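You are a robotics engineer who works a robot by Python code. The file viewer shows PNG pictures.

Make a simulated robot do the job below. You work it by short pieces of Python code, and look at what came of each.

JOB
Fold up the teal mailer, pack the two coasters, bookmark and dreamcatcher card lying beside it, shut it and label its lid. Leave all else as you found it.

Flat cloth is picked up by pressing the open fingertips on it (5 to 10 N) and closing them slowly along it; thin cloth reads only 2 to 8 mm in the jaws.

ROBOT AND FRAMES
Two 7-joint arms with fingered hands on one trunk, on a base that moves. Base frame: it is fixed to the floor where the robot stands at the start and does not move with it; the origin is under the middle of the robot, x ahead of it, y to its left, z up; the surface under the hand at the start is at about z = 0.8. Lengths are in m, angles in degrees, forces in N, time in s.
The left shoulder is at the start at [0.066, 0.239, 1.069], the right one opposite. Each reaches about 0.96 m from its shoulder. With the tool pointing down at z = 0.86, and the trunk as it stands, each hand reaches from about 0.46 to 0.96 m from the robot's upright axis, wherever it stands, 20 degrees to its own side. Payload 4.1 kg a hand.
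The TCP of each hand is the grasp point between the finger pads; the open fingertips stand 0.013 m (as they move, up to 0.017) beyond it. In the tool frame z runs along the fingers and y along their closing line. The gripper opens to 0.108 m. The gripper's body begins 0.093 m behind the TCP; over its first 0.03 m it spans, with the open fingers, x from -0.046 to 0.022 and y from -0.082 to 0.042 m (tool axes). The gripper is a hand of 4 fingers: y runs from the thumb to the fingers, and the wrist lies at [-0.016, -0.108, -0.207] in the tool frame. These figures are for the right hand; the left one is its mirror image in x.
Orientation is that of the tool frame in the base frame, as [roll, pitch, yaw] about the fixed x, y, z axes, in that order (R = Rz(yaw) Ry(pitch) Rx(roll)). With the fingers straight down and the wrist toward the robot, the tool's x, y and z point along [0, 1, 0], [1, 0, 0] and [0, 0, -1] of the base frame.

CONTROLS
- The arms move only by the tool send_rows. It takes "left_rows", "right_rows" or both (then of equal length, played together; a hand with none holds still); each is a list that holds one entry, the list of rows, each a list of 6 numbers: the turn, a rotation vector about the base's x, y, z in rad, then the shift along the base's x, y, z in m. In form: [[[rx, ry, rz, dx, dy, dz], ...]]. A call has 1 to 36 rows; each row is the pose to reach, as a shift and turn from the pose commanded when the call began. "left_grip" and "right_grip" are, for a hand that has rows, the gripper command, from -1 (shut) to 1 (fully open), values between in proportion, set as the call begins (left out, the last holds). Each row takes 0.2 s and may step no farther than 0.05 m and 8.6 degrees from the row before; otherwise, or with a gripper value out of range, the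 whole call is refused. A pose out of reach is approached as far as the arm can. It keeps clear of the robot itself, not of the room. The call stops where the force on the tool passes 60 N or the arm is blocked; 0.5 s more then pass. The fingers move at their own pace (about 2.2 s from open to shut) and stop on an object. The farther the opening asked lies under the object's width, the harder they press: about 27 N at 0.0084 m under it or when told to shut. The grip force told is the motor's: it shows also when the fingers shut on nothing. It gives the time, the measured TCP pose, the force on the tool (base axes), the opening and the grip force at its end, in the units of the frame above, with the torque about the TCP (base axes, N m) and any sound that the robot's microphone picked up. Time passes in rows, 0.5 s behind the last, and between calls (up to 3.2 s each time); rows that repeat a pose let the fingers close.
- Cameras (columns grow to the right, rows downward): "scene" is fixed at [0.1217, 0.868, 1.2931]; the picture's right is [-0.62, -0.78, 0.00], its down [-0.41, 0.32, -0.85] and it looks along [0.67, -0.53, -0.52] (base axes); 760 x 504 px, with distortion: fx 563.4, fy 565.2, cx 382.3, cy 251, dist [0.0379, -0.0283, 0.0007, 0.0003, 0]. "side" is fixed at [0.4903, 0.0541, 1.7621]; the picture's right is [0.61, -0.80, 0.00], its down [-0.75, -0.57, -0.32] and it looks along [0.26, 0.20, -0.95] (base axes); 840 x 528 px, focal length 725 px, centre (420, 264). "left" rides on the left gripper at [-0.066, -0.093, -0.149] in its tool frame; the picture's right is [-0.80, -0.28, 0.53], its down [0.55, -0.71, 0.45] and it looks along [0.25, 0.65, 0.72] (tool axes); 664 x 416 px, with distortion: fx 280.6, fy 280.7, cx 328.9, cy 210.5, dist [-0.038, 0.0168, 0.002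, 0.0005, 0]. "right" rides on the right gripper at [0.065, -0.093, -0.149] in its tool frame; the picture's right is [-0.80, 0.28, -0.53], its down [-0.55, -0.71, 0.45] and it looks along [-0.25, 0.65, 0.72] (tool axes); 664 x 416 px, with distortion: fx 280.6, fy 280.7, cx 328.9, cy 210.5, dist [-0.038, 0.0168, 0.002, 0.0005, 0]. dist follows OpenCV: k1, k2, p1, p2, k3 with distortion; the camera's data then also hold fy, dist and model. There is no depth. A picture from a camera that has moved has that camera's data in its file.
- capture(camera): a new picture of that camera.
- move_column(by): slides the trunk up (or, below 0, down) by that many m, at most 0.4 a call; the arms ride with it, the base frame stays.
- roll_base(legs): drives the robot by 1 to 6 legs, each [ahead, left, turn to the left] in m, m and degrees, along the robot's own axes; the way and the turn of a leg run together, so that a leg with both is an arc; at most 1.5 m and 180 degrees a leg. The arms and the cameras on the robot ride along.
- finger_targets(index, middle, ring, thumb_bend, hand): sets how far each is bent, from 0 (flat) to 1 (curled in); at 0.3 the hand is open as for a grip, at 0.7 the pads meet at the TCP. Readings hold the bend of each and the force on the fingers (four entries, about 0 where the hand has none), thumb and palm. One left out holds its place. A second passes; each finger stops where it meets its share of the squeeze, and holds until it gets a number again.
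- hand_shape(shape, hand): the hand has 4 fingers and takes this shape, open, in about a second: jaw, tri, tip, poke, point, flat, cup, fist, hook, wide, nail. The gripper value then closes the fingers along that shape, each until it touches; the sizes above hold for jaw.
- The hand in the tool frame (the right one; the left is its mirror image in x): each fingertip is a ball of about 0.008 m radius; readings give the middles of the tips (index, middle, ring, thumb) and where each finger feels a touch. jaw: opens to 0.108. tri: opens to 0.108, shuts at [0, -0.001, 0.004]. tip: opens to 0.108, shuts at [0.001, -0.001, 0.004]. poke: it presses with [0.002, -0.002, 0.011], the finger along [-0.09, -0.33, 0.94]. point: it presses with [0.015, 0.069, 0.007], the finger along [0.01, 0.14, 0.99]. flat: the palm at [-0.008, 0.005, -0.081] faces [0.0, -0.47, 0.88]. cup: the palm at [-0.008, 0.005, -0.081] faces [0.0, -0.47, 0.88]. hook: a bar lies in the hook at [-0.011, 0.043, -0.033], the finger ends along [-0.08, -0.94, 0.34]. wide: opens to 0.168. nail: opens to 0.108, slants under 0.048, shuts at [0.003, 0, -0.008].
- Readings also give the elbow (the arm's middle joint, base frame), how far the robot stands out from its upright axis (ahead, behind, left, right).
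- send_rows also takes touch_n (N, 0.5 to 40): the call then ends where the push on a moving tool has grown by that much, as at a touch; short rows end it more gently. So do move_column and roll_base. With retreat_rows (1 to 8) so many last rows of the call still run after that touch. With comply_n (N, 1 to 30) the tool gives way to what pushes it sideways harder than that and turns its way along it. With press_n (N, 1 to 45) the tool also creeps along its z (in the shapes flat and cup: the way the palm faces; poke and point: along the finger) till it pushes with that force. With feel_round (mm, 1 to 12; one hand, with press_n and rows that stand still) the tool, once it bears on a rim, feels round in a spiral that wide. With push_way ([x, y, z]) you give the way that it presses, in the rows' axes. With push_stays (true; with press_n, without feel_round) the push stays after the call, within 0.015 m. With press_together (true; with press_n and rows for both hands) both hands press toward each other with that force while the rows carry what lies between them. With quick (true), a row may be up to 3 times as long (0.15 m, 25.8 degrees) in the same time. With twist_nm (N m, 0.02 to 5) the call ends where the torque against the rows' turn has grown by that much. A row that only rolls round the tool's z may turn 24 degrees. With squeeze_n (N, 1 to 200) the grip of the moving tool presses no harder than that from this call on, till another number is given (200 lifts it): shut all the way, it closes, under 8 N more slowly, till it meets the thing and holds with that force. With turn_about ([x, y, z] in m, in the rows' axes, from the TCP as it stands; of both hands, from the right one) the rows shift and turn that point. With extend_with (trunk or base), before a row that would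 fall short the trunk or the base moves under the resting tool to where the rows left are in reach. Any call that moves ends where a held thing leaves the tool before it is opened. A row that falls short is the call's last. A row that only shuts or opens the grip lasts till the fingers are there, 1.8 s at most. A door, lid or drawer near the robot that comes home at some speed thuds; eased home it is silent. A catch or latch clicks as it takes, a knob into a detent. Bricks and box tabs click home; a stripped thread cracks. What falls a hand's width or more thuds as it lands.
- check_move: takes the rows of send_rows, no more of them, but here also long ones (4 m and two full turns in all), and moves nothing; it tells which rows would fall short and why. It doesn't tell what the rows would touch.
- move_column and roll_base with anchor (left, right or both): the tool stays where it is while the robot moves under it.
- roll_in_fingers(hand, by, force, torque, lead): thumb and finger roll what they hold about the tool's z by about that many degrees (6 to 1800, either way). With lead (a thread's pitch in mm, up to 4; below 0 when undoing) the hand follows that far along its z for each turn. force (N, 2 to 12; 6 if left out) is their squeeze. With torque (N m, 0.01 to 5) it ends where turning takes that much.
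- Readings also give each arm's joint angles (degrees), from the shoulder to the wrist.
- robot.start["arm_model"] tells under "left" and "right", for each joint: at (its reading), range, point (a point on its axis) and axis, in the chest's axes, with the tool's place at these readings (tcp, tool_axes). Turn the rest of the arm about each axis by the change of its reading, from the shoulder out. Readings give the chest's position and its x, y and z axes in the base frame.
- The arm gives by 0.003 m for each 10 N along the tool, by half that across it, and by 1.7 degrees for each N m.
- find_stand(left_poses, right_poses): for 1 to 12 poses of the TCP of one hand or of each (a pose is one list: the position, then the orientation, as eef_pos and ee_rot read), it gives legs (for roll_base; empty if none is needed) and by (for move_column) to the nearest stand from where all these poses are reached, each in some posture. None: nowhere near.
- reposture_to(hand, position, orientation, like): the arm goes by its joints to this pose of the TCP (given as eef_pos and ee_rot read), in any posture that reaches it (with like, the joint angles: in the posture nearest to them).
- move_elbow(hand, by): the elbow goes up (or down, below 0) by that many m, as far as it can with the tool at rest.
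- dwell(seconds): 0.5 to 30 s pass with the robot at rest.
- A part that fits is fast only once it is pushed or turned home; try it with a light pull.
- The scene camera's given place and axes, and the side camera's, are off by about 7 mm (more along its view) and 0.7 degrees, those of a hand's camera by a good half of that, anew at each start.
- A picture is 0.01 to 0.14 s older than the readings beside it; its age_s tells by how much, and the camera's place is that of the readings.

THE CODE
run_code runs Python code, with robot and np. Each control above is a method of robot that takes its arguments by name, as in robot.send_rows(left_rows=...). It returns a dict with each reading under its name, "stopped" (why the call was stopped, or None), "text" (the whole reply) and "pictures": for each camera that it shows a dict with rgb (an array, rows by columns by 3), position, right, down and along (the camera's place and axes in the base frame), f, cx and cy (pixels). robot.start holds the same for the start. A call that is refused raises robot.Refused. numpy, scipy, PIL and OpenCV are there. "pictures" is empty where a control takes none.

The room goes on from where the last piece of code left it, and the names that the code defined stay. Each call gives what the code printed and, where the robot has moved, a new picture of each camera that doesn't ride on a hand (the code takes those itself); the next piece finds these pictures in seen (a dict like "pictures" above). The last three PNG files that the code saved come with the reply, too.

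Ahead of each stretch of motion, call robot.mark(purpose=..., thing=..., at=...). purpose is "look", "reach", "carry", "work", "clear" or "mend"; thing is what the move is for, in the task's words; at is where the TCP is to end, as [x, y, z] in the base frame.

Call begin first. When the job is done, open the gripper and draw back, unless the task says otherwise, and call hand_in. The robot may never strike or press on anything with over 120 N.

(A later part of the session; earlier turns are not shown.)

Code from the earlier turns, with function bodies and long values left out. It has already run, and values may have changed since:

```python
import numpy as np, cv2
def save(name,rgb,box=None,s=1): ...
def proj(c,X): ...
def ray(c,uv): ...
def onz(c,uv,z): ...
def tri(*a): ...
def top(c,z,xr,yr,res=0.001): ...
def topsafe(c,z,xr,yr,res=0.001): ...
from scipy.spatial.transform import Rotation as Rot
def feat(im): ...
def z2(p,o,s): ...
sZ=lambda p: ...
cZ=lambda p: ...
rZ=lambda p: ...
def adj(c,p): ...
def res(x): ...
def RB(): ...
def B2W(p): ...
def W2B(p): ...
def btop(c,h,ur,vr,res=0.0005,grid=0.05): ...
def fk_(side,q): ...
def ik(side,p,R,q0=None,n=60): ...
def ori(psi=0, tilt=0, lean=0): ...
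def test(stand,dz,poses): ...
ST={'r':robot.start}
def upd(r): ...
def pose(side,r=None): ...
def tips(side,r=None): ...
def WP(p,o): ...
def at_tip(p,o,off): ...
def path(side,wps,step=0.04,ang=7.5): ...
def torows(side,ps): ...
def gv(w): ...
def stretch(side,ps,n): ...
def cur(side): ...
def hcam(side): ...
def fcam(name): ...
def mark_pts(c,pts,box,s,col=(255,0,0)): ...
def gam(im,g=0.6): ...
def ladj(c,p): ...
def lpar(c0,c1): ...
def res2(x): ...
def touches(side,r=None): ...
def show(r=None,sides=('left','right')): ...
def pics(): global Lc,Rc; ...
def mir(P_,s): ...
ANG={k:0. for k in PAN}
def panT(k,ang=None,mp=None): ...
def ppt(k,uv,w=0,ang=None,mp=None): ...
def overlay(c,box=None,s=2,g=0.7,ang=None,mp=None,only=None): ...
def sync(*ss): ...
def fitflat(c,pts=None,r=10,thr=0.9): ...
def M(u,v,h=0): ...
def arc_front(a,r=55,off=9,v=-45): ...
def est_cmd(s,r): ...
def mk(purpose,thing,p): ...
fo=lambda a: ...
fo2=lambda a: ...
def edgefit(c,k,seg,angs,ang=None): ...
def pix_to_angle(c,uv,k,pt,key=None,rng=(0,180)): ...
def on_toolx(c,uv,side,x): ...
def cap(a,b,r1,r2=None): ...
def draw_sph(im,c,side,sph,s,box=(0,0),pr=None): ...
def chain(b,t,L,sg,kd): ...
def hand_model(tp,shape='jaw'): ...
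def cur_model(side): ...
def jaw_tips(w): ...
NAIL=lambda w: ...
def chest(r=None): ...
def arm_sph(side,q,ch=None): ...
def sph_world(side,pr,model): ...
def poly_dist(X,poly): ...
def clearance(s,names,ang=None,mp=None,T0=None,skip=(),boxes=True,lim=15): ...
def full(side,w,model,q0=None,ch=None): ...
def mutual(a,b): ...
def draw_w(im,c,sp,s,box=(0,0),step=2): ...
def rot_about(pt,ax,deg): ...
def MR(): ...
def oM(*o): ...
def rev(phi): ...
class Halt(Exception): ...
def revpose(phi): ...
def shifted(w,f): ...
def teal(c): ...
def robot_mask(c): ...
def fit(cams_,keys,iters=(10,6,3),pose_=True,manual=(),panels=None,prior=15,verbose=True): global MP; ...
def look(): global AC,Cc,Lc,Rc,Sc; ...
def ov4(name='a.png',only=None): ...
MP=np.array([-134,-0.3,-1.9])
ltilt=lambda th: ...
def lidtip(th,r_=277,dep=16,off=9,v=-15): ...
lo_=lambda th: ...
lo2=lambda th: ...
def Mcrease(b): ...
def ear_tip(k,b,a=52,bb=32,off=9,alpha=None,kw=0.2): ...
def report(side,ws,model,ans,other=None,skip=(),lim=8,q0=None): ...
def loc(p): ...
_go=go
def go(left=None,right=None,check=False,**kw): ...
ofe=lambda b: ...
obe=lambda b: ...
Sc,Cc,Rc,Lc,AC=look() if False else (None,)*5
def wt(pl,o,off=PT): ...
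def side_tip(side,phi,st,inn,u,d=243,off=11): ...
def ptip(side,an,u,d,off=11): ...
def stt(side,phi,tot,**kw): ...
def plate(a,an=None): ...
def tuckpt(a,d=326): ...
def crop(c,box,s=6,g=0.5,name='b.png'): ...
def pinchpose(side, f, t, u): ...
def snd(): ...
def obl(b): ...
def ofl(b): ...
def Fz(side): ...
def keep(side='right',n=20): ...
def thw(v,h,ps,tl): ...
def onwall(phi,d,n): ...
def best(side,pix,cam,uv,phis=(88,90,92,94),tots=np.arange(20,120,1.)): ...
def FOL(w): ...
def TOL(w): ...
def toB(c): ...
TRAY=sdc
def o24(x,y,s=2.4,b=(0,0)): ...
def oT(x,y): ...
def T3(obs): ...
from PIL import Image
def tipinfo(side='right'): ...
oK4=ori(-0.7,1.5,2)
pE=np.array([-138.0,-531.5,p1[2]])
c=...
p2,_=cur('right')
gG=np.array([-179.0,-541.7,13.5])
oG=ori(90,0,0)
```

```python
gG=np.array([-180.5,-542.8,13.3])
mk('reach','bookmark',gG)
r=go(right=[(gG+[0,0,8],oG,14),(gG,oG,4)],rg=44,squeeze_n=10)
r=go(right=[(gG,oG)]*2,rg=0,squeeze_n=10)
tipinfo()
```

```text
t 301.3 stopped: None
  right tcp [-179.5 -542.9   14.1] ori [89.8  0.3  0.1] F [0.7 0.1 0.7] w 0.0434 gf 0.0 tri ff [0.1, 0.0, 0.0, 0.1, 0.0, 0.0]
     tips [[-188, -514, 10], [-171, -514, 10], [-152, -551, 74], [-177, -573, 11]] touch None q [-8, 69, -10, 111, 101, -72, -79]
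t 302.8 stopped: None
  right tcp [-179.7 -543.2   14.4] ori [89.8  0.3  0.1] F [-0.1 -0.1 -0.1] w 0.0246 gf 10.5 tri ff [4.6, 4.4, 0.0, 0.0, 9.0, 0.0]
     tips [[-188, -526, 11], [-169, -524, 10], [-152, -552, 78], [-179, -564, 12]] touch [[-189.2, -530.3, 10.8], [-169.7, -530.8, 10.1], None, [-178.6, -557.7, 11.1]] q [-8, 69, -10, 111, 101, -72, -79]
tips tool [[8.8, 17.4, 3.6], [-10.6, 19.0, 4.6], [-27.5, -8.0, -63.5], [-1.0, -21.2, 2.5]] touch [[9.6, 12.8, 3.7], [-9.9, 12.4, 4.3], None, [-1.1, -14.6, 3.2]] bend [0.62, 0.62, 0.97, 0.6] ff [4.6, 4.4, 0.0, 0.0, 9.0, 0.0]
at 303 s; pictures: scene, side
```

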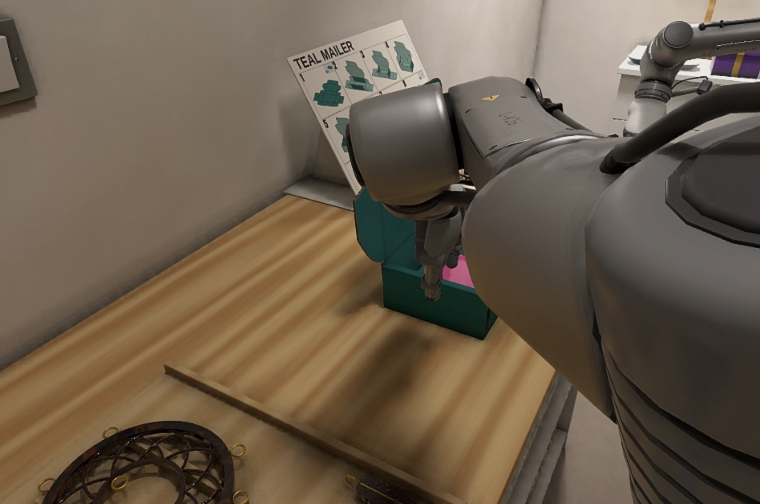

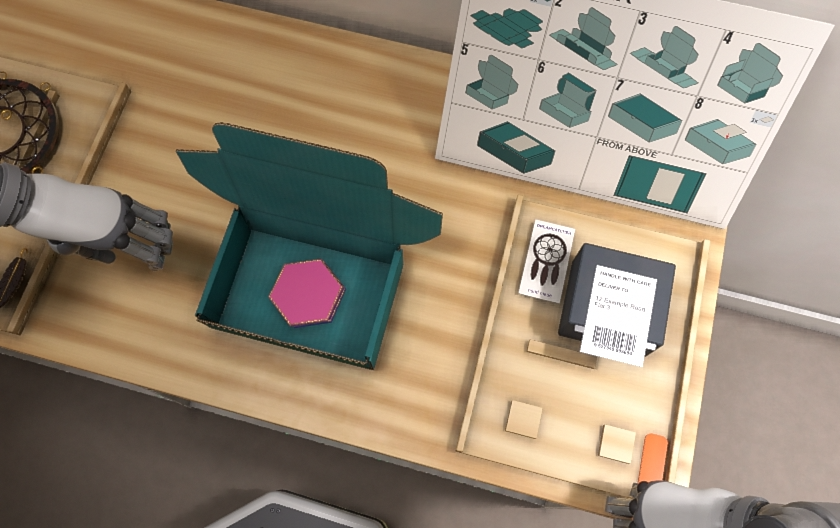

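```python
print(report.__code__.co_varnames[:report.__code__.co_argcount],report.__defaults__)
print(MP,ANG)
pB=M(-2,41,24);oB=oM(0,0,0)
ws=[(gG+[4,0,8],oG,4),(gG+[30,10,55],ori(88,0,0),20),(np.array([-140.,-380,115]),ori(50,0,0)),(np.array([-60.,-160,125]),ori(8,0,0)),(M(-6,38,112),oB),(M(-2,41,40),oB,25)]
print(go(right=ws+[(pB,oB)],check=True)['text'][:200])
report('right',[(w[0],w[1]) for w in ws[2:]]+[(pB,oB)],hand_model(jaw_tips(45)),ANG,other=full('left',cur('left'),cur_model('left')),lim=25)
```

```text
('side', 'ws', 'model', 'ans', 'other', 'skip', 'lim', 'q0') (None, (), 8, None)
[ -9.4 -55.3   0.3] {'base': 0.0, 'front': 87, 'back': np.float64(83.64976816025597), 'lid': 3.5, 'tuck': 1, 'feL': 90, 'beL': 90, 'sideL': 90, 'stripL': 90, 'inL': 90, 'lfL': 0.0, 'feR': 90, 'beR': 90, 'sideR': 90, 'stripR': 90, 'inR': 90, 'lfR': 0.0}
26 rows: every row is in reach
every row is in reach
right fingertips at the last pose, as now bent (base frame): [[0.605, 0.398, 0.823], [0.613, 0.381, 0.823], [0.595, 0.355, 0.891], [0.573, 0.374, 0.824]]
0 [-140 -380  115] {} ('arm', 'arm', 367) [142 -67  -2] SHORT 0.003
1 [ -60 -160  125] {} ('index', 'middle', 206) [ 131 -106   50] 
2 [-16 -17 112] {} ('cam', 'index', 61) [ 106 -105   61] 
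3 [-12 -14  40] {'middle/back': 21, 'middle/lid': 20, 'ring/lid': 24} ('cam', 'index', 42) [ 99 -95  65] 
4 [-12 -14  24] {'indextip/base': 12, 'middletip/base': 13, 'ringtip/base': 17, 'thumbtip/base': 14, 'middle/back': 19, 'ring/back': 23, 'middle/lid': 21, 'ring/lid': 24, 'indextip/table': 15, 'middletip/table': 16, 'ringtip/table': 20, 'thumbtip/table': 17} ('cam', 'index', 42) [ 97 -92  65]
at 303 s; pictures: scene, side
```

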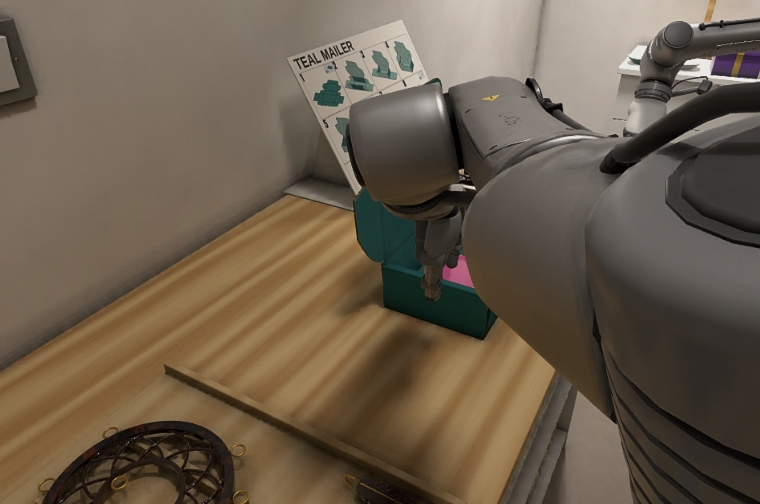

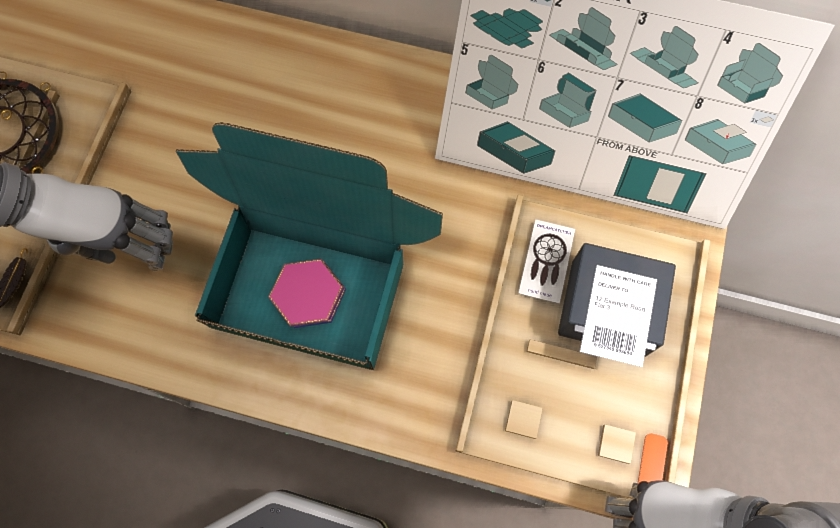

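```python
mk('carry','bookmark',pB)
r=go(right=[(gG+[4,0,8],oG,4),(gG+[28,10,40],ori(88,0,0),14)],held=True)
tipinfo()
look()
Image.fromarray(Rc['rgb']).save('r.png')
```

```text
t 304.5 stopped: None
  right tcp [-151.9 -533.2   51.6] ori [88.1  0.2  0.4] F [0.  0.1 0.4] w 0.0239 gf 9.8 tri ff [4.5, 4.6, 0.0, 0.0, 9.2, 0.0]
     tips [[-160, -515, 48], [-142, -515, 48], [-124, -539, 122], [-152, -554, 49]] touch [[-161.2, -520.9, 48.4], [-142.6, -520.6, 47.9], None, [-151.5, -547.9, 48.5]] q [-4, 71, -9, 113, 103, -73, -72]
tips tool [[8.8, 17.4, 3.6], [-9.0, 18.5, 3.4], [-27.4, -4.7, -70.9], [-1.0, -21.2, 2.5]] touch [[9.7, 11.9, 3.3], [-8.9, 12.8, 3.7], None, [-0.9, -14.7, 3.0]] bend [0.62, 0.62, 1.0, 0.6] ff [4.5, 4.6, 0.0, 0.0, 9.2, 0.0]
at 305 s; pictures: scene, side, r.png
```

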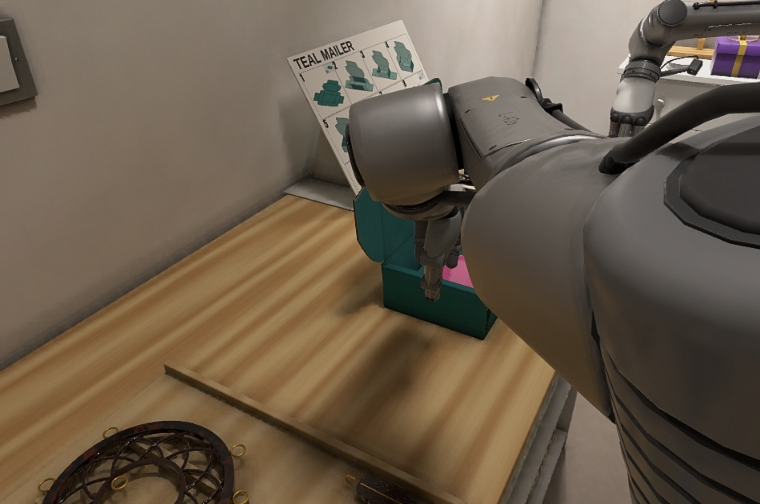

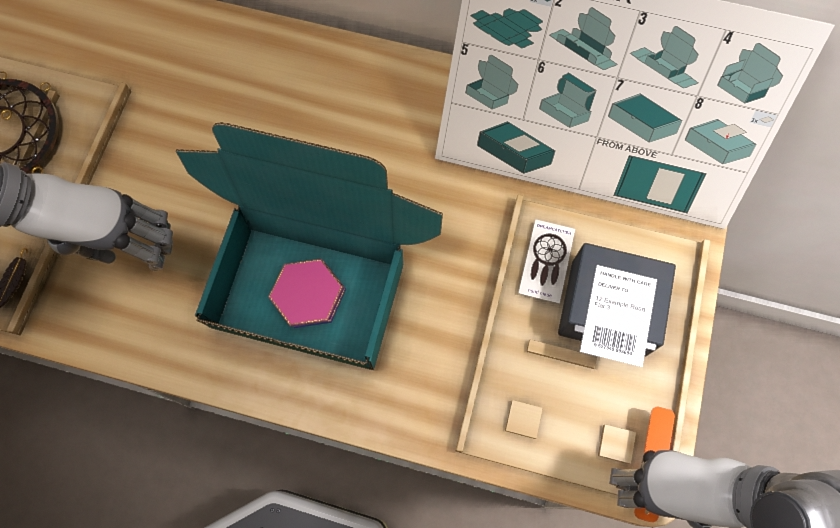

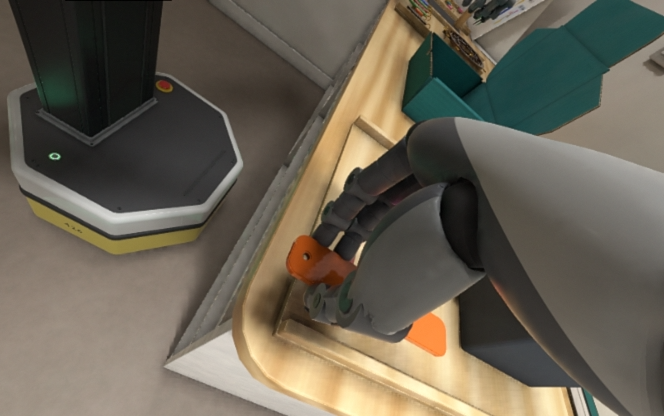

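```python
ws=[(np.array([-118.,-390,108]),ori(52,0,0)),(np.array([-55.,-170,122]),ori(8,0,0)),(M(-6,38,112),oB),(M(-2,41,42),oB,24)]
r=go(right=ws,held=True)
tipinfo()
look()
Image.fromarray(Rc['rgb']).resize((1328,832)).save('r.png')
```

```text
t 309.4 stopped: None
  right tcp [-12.2 -12.4  43.5] ori [ 0.3 -0.   0.2] F [-0.1 -0.2  0.9] w 0.023 gf 10.2 tri ff [4.4, 4.4, 0.1, 0.1, 8.8, 0.1]
     tips [[5, -3, 40], [6, -21, 40], [-17, -40, 114], [-33, -13, 41]] touch [[-0.5, -3.1, 39.5], [0.7, -21.4, 40.1], None, [-28.0, -13.4, 40.9]] q [39, 11, -69, 103, 3, -96, 80]
tips tool [[8.8, 17.4, 3.6], [-9.0, 18.5, 3.4], [-27.4, -4.7, -70.9], [-1.0, -21.2, 2.5]] touch [[9.2, 11.8, 4.0], [-9.1, 12.9, 3.4], None, [-1.0, -15.8, 2.6]] bend [0.63, 0.62, 1.0, 0.6] ff [4.4, 4.4, 0.1, 0.1, 8.8, 0.1]
at 309 s; pictures: scene, side, r.png
```

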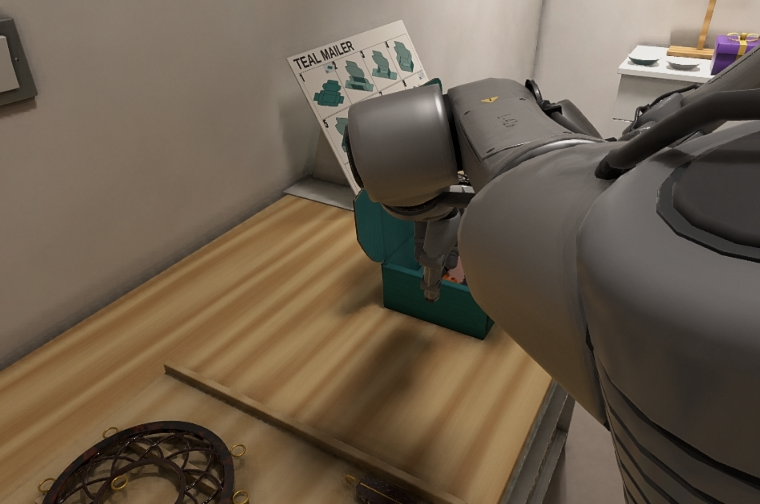

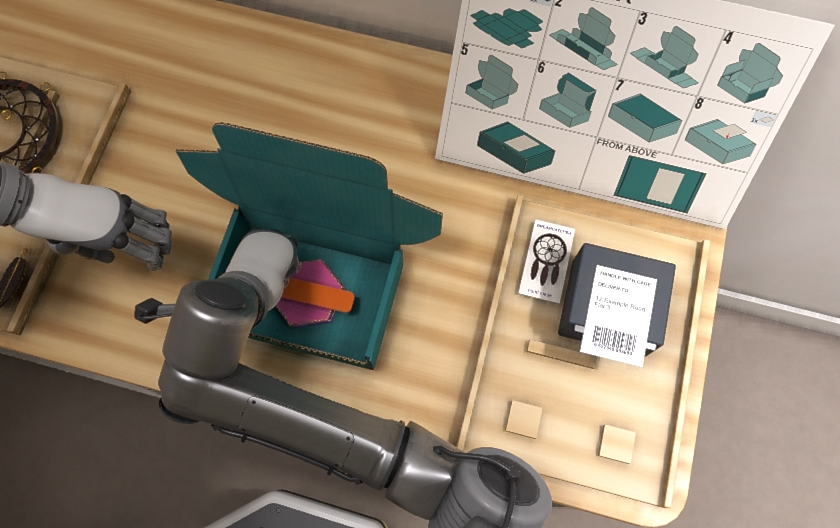

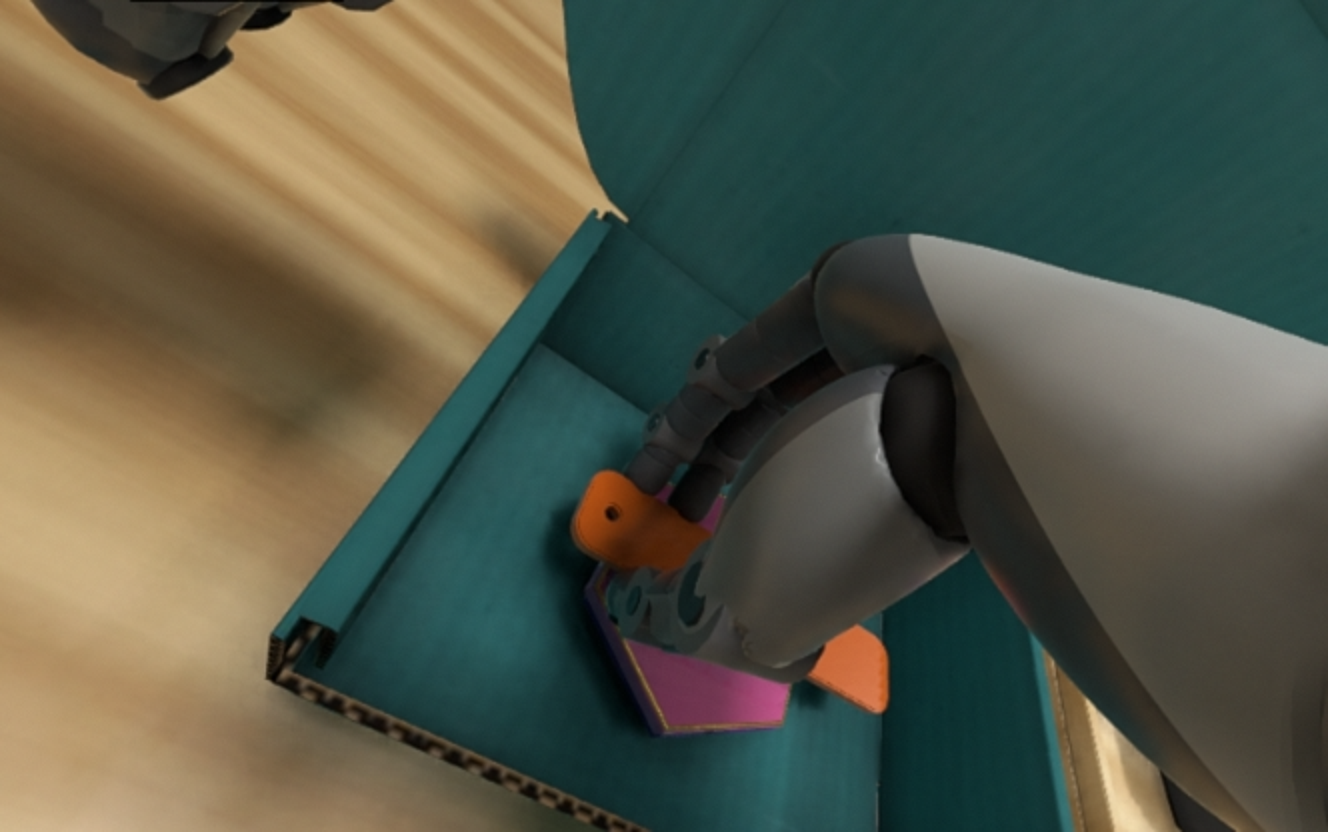

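```python
try:
    r=go(right=[(M(0,40,30),oB,6),(M(0,40,22),oB,3)],touch_n=2.0,held=True)
except Halt as e: print('halt',e)
tipinfo()
mk('clear','bookmark',M(-4,38,115))
p,R=cur('right')
r=go(right=[(p,R)]*2,rg=42)
tipinfo()
look()
Image.fromarray(Rc['rgb']).resize((1328,832)).save('r.png')
```

```text
t 310.9 stopped: stopped in row 5 (right hand): the force on the tool changed by as much as was asked; the commanded pose now lies on the row's line, as far along as the tool got
  right tcp [ -7.3 -15.7  27.6] ori [ 0.3 -0.1  0.1] F [0.  0.  0.2] w 0.0231 gf 10.4 tri ff [4.4, 4.7, 0.1, 0.1, 9.8, 0.0]
     tips [[10, -6, 24], [10, -26, 24], [-12, -43, 98], [-29, -17, 25]] touch [[5.0, -5.6, 24.0], [5.6, -25.9, 22.9], None, [-23.8, -17.0, 23.4]] q [38, 11, -70, 101, 3, -94, 79]
tips tool [[10.0, 17.2, 3.4], [-10.4, 17.7, 4.0], [-27.4, -4.7, -70.9], [-1.0, -21.2, 2.5]] touch [[10.0, 12.4, 3.6], [-10.3, 12.9, 4.7], None, [-1.2, -16.5, 4.2]] bend [0.63, 0.62, 1.0, 0.61] ff [4.4, 4.7, 0.1, 0.1, 9.8, 0.0]
t 312.6 stopped: None
  right tcp [ -7.4 -15.7  27.6] ori [ 0.3 -0.   0.1] F [-0.1  0.   0.7] w 0.0423 gf 0.0 tri ff [0.0, 1.4, 0.0, 0.0, 0.0, 0.0]
     tips [[21, -7, 24], [21, -24, 24], [-14, -42, 87], [-37, -18, 24]] touch [None, [19.3, -30.1, 14.1], None, None] q [38, 11, -70, 101, 3, -93, 80]
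tips tool [[8.5, 28.3, 3.9], [-7.9, 28.8, 3.7], [-26.5, -6.8, -59.5], [-2.1, -29.9, 3.1]] touch [None, [-14.5, 26.7, 13.5], None, None] bend [0.55, 0.54, 0.95, 0.54] ff [0.0, 1.4, 0.0, 0.0, 0.0, 0.0]
at 313 s; pictures: scene, side, r.png
```

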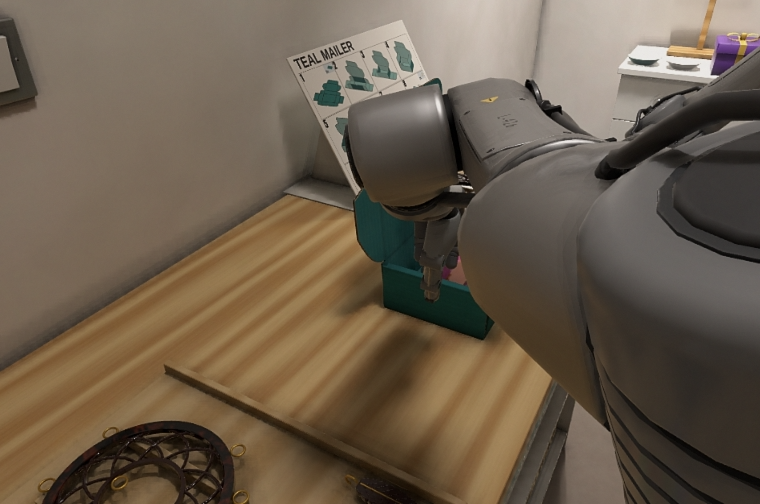

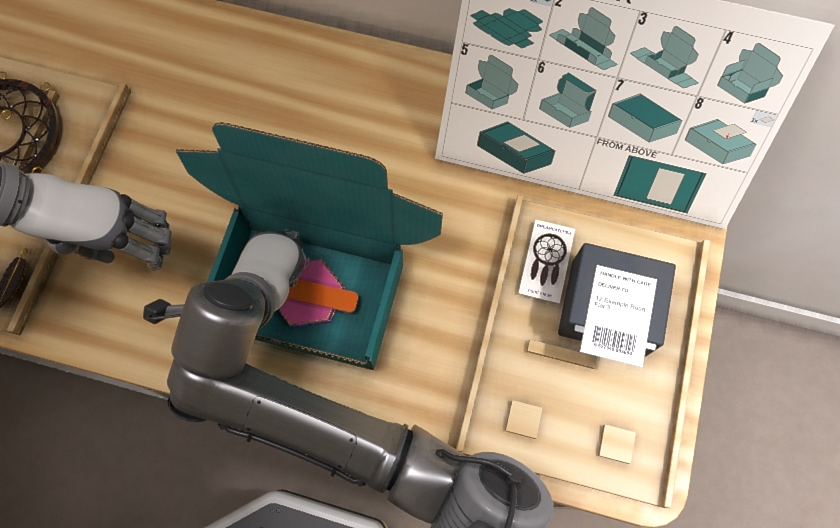

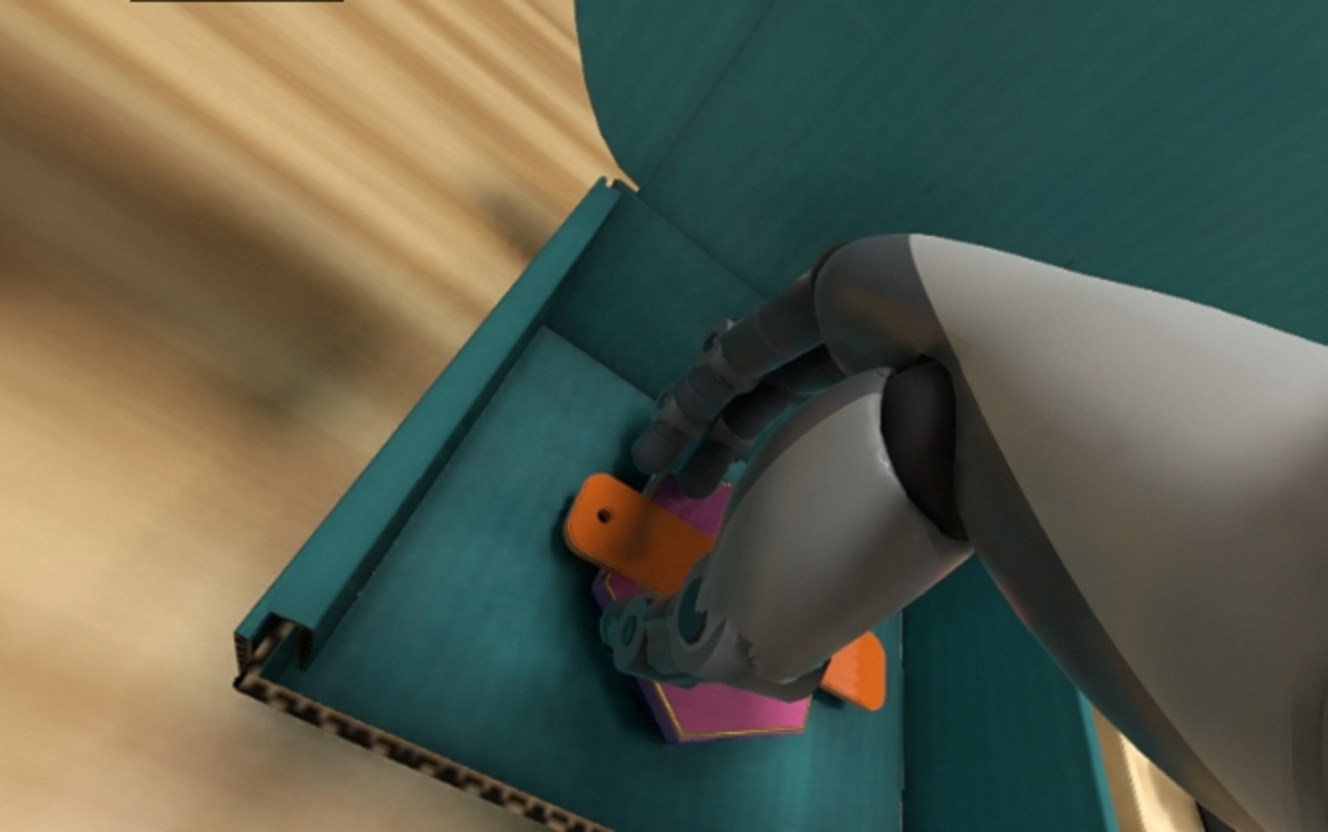

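```python
gC=np.array([118.3,-346.0,18.5]);oC=ori(0,0,-3)
mk('clear','bookmark',M(-6,38,112))
r=go(right=[(M(0,40,40),oB,12),(M(-8,36,108),oB)],quiet=True)
mk('reach','dreamcatcher card',gC)
r=go(right=[(np.array([-25.,-160,122]),oB),(np.array([0.,-290,120]),oC),(np.array([80.,-338,100]),oC)],rg=100,quiet=True)
upd(robot.hand_shape(shape='wide',hand='right'))
show();tipinfo()
look()
Image.fromarray(Rc['rgb']).resize((1328,832)).save('r.png')
Image.fromarray(btop(Rc,0.017,(0.02,0.22),(-0.42,-0.29),0.00025,0.01)).save('t.png')
import inspect
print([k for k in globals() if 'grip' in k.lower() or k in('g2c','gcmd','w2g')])
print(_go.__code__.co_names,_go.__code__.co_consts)
```

```text
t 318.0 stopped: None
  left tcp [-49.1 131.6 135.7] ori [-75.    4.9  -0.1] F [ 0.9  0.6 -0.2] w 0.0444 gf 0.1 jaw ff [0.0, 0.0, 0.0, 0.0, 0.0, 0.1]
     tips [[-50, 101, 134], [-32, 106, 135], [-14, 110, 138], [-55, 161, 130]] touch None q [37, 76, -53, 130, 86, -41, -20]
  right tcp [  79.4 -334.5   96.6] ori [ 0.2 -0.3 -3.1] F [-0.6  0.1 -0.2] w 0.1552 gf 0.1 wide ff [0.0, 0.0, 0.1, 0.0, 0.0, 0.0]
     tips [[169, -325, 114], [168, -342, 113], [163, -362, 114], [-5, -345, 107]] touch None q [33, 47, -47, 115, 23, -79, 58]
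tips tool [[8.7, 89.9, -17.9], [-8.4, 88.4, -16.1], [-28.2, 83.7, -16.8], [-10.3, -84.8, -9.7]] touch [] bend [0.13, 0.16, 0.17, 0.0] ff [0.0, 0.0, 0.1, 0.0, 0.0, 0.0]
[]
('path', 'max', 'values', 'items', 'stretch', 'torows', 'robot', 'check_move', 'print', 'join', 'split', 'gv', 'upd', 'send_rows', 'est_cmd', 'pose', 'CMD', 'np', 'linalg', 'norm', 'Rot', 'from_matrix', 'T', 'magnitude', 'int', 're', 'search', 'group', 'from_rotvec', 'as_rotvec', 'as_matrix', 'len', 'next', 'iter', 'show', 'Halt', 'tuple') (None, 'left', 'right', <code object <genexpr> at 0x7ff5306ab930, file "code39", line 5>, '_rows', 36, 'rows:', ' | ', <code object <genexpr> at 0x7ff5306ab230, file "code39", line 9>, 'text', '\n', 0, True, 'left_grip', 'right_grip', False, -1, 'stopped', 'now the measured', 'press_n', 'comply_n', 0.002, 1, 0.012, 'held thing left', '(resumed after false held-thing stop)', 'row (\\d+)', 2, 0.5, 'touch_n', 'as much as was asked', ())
at 318 s; pictures: scene, side, r.png, t.png
```

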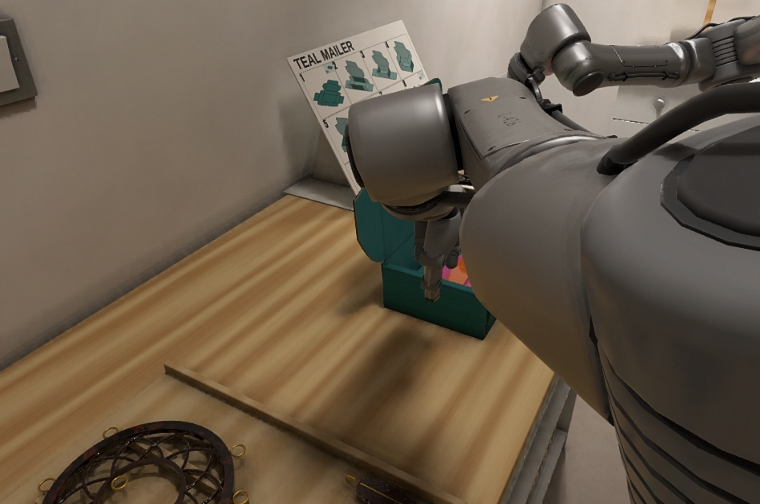

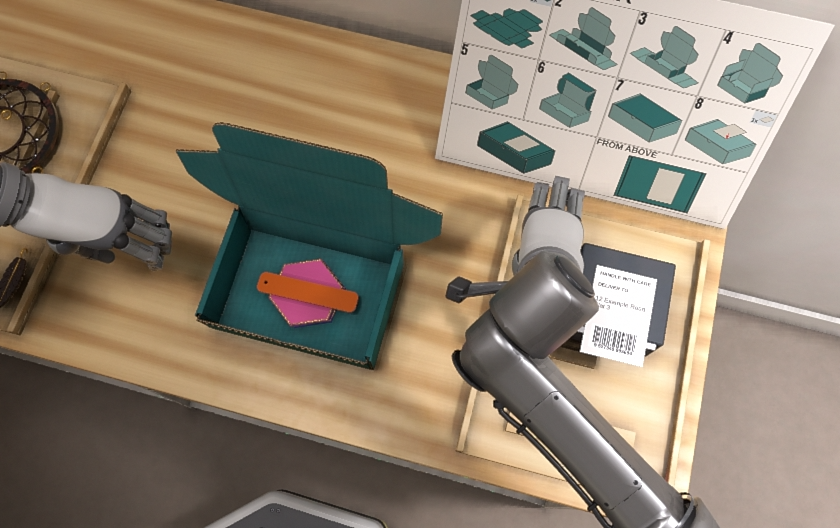

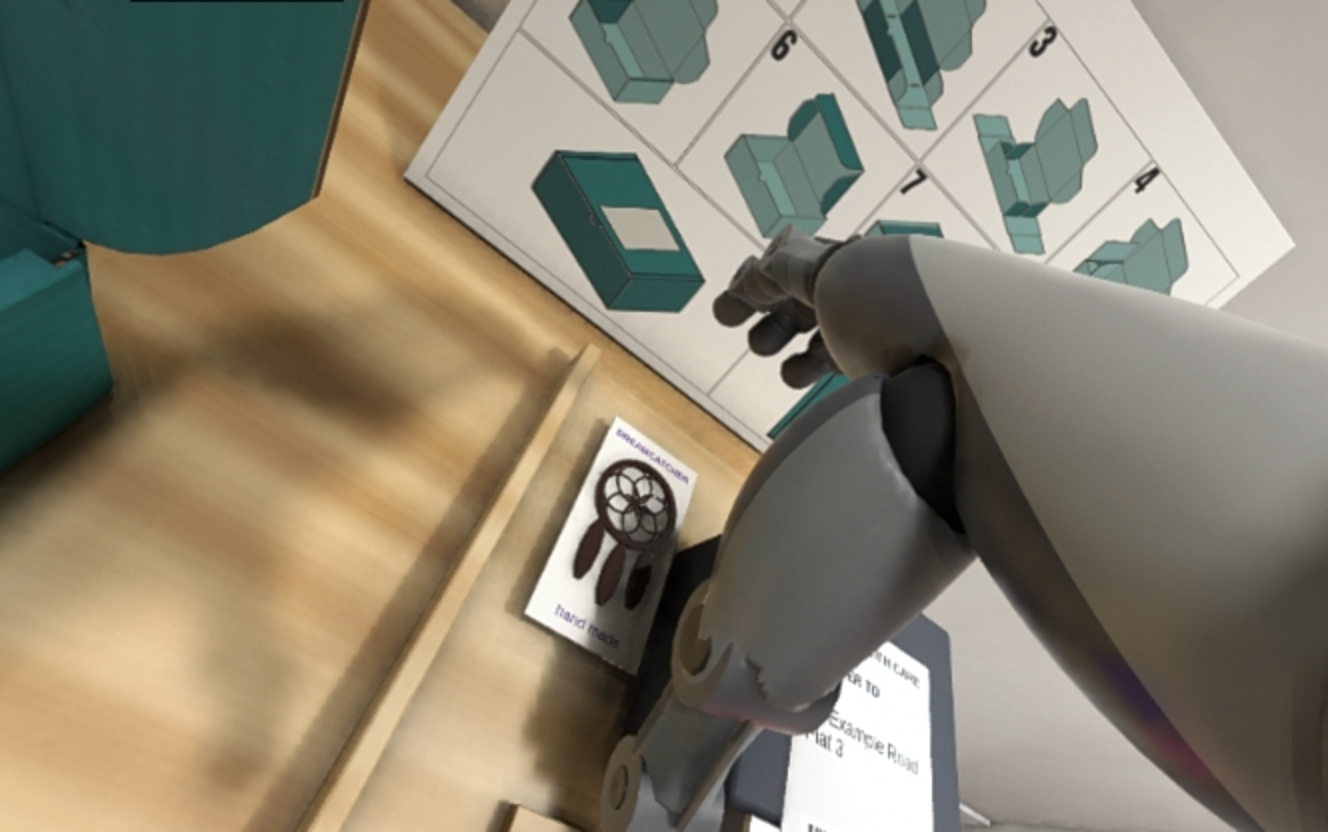

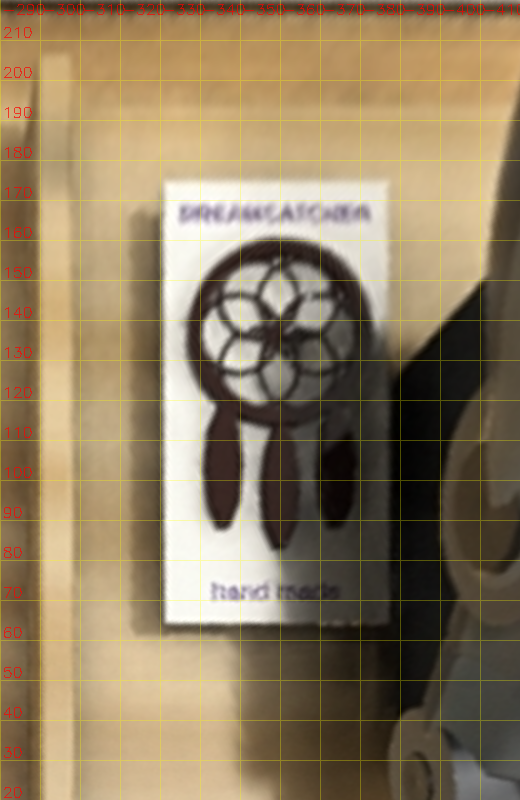

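```python
print(gv(0),gv(54),gv(108))
wv=lambda w:w*108/168
gC=np.array([119.0,-347.0,19.0]);oC=ori(0,0,-3)
r=go(right=[(gC+[-4,2,45],oC,12),(gC+[0,0,16],oC,10)],rg=wv(128),squeeze_n=9)
tipinfo()
look()
Image.fromarray(Rc['rgb']).resize((1328,832)).save('r.png')
```

```text
-1.0 0.0 1.0
t 320.7 stopped: None
  right tcp [ 121.3 -349.3   37.6] ori [ 0.1  0.1 -2.9] F [ 0.1 -0.   0.6] w 0.1273 gf 0.1 wide ff [0.0, 0.1, 0.1, 0.1, 0.0, 0.1]
     tips [[193, -340, 39], [194, -358, 41], [194, -377, 45], [50, -359, 41]] touch None q [33, 43, -49, 101, 21, -68, 55]
tips tool [[8.7, 72.0, -2.2], [-9.3, 72.9, -2.5], [-27.9, 72.4, -5.4], [-9.6, -71.2, -3.5]] touch [] bend [0.25, 0.25, 0.24, 0.01] ff [0.0, 0.1, 0.1, 0.1, 0.0, 0.1]
at 321 s; pictures: scene, side, r.png
```

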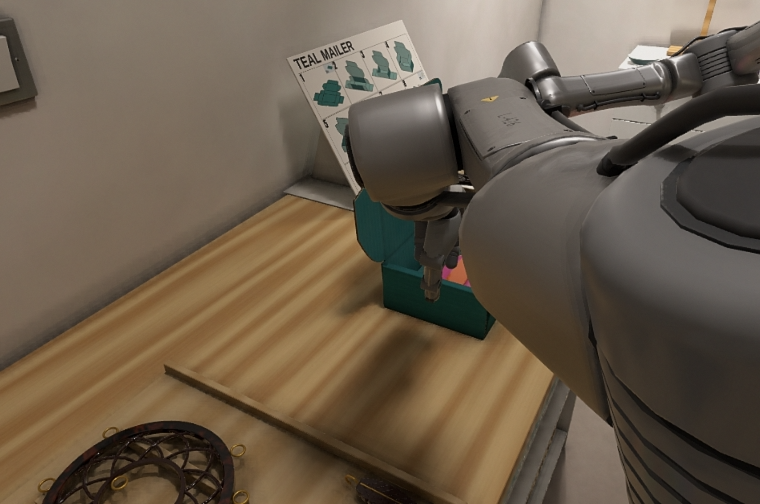

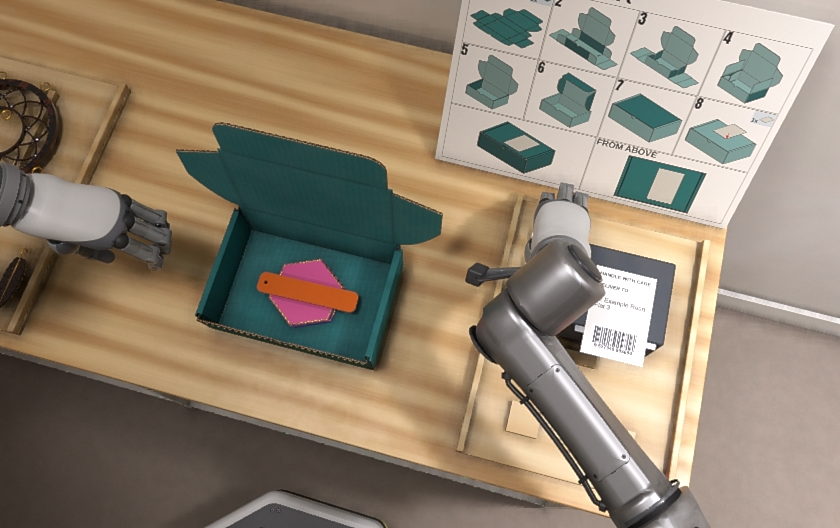

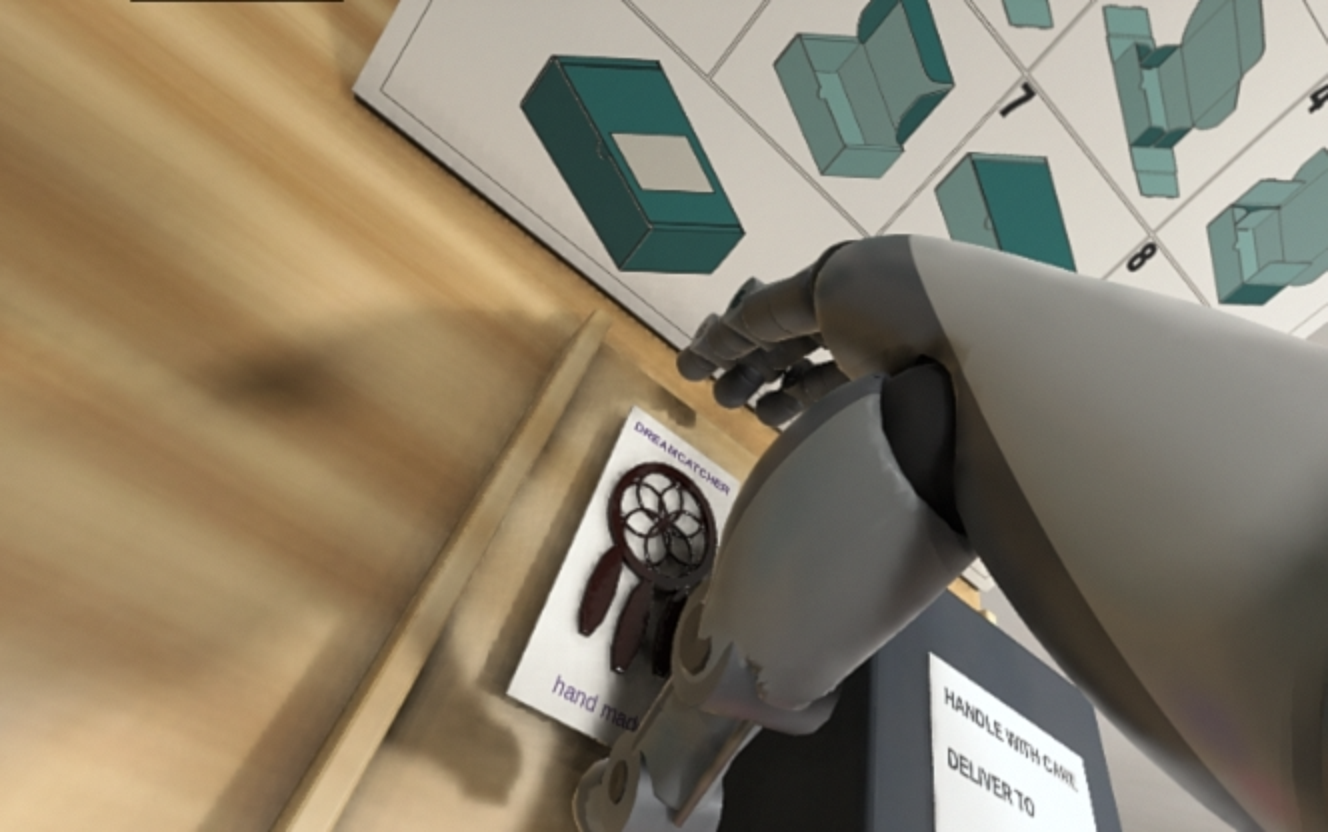

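```python
sync()
gC=np.array([119.2,-347.5,17.8]);oC=ori(0,0.8,-0.5)
r=go(right=[(gC+[0,0,5],oC,8),(gC,oC,3)],quiet=True)
r=go(right=[(gC,oC)]*2,rg=0,squeeze_n=9)
tipinfo()
```

```text
t 323.6 stopped: None
  right tcp [ 117.7 -348.8   16.9] ori [ 0.2  1.2 -0.5] F [-0.1  0.1  1.3] w 0.1051 gf 8.7 wide ff [4.1, 1.8, 1.6, 0.0, 8.8, 0.0]
     tips [[176, -340, 13], [176, -358, 14], [175, -376, 18], [53, -357, 14]] touch [[168.4, -339.4, 18.5], [171.9, -358.2, 13.6], [169.8, -376.4, 18.1], [59.4, -355.2, 16.2]] q [31, 43, -49, 99, 20, -64, 56]
tips tool [[9.1, 58.2, 4.9], [-9.6, 57.7, 4.4], [-27.8, 57.6, 0.0], [-8.1, -65.1, 1.5]] touch [[9.2, 50.7, -0.6], [-9.6, 54.0, 4.5], [-27.8, 52.0, 0.1], [-6.3, -58.4, -0.5]] bend [0.33, 0.33, 0.33, 0.31] ff [4.1, 1.8, 1.6, 0.0, 8.8, 0.0]
at 324 s; pictures: scene, side
```

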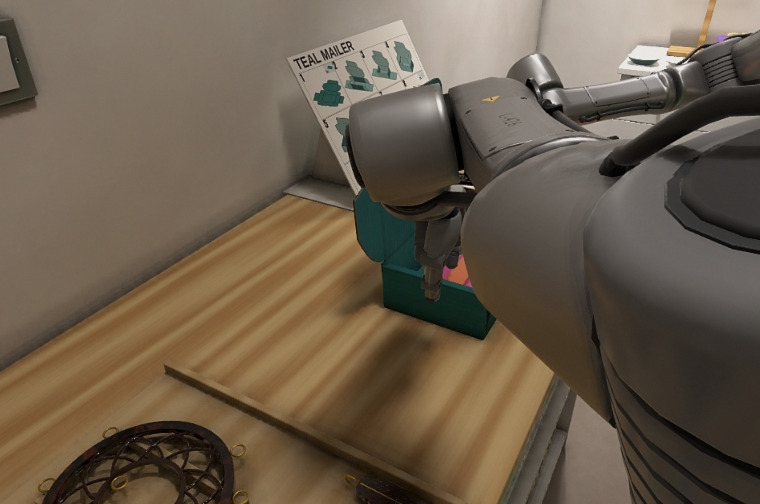

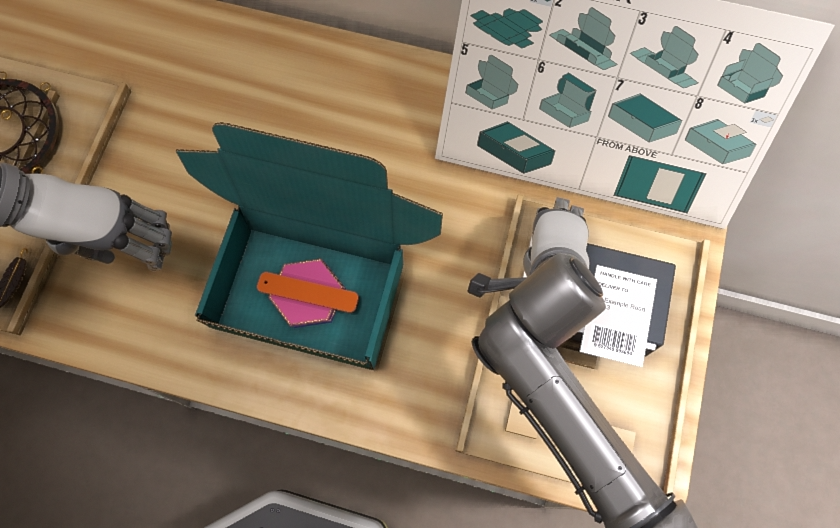

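```python
oD=oM(82,0,0);pD=M(-8,3,30)
wsC=[(gC+[0,2,10],oC,5),(gC+[-20,10,70],oC,20),(np.array([30.,-310,110]),ori(15,0,0)),(np.array([-45.,-220,122]),ori(50,0,0)),(M(-30,-40,118),oM(76,0,0)),(M(-10,3,100),oD),(M(-8,3,48),oD,22)]
print(go(right=wsC+[(pD,oD)],check=True)['text'][:100])
hm=hand_model(np.array(ST['r']['right_fingertips'])*1000)
full_ws=[]
prev=(gC,oC)
from scipy.spatial.transform import Slerp
def dense(ws,start,n=3):
    out=[];p0,R0=start
    for w in ws:
        s=Slerp([0,1],Rot.from_matrix(np.array([R0,w[1]])))
        for t in np.linspace(0,1,n+1)[1:]: out.append((p0+(w[0]-p0)*t,s(t).as_matrix()))
        p0,R0=w[0],w[1]
    return out
report('right',dense(wsC[2:]+[(pD,oD)],wsC[1][:2],2),hm,ANG,other=full('left',cur('left'),cur_model('left')),lim=25)
```

```text
25 rows: every row is in reach
every row is in reach
right fingertips at the last pose, as now bent (base frame): [[0.578, 0.401, 0
0 [  65 -324   99] {} ('cam', 'middle', 332) [117 -73  54] 
1 [  30 -310  110] {} ('cam', 'middle', 340) [124 -72  50] 
2 [  -8 -265  116] {'middle/lfR': 22} ('index', 'middle', 301) [129 -67  40] 
3 [ -45 -220  122] {} ('index', 'middle', 243) [133 -63  28] 
4 [ -42 -158  120] {} ('middle', 'middle', 172) [128 -62  18] 
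5 [-39 -95 118] {} ('middle', 'middle', 103) [122 -60   7] 
6 [-29 -74 109] {} ('middle', 'middle', 83) [118 -59   3] 
7 [-19 -52 100] {} ('middle', 'middle', 66) [113 -58  -1] 
8 [-18 -52  74] {} ('middle', 'middle', 73) [110 -56  -3] 
9 [-17 -52  48] {} ('middle', 'middle', 86) [108 -54  -4] 
10 [-17 -52  39] {} ('middle', 'middle', 91) [107 -54  -5] 
11 [-17 -52  30] {'indextip/base': 18, 'middletip/base': 18, 'ringtip/base': 22, 'thumbtip/base': 20, 'indextip/table': 21, 'middletip/table': 21, 'thumbtip/table': 23} ('middle', 'middle', 96) [106 -53  -6]
at 324 s; pictures: scene, side
```

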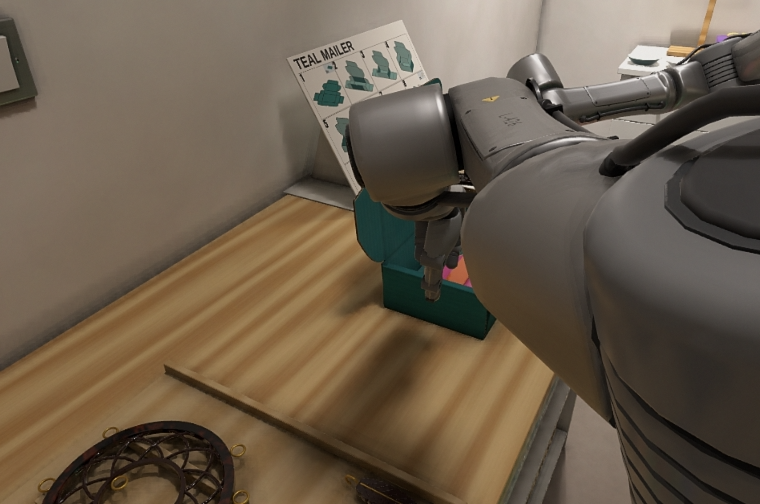

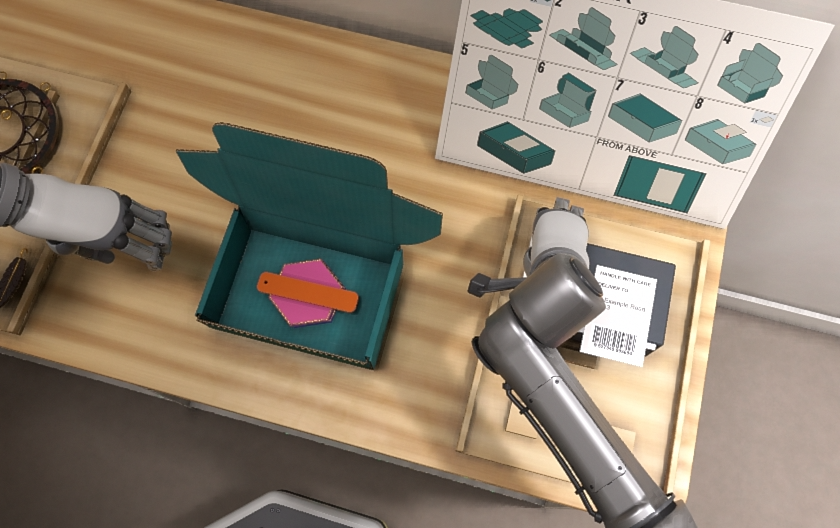

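```python
mk('carry','dreamcatcher card',pD)
wsC[2]=(np.array([22.,-315,110]),ori(13,0,0))
r=go(right=wsC,held=True)
tipinfo()
look()
Image.fromarray(Rc['rgb']).resize((1328,832)).save('r.png')
```

```text
t 325.2 stopped: stopped in row 6 (right hand): the held thing left the tool; the commanded pose is now the measured one
  left tcp [-48.9 130.8 136.1] ori [-75.1   4.8  -0.1] F [-0.7  0.4  0. ] w 0.0444 gf 0.2 jaw ff [0.0, 0.1, 0.1, 0.0, 0.0, 0.1]
     tips [[-50, 100, 135], [-32, 105, 135], [-14, 109, 138], [-54, 160, 130]] touch None q [37, 77, -53, 130, 86, -42, -20]
  right tcp [ 113.  -341.9   46.4] ori [-0.4  0.7 -0.6] F [-0.3  0.6  0.3] w 0.0878 gf 0.1 wide ff [0.1, 0.1, 0.1, 0.1, 0.0, 0.0]
     tips [[160, -334, 41], [160, -352, 42], [162, -370, 47], [60, -347, 43]] touch None q [32, 44, -47, 104, 21, -69, 56]
Traceback (most recent call last):
  File "code155", line 3, in <module>
    r=go(right=wsC,held=True)
  File "code54", line 11, in go
    r=_go(left,right,**kw)
  File "code39", line 33, in go
    show(r);raise Halt(r['stopped'])
            ^^^^^^^^^^^^^^^^^^^^^^^^
Halt: stopped in row 6 (right hand): the held thing left the tool; the commanded pose is now the measured one
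at 325 s; pictures: scene, side
```

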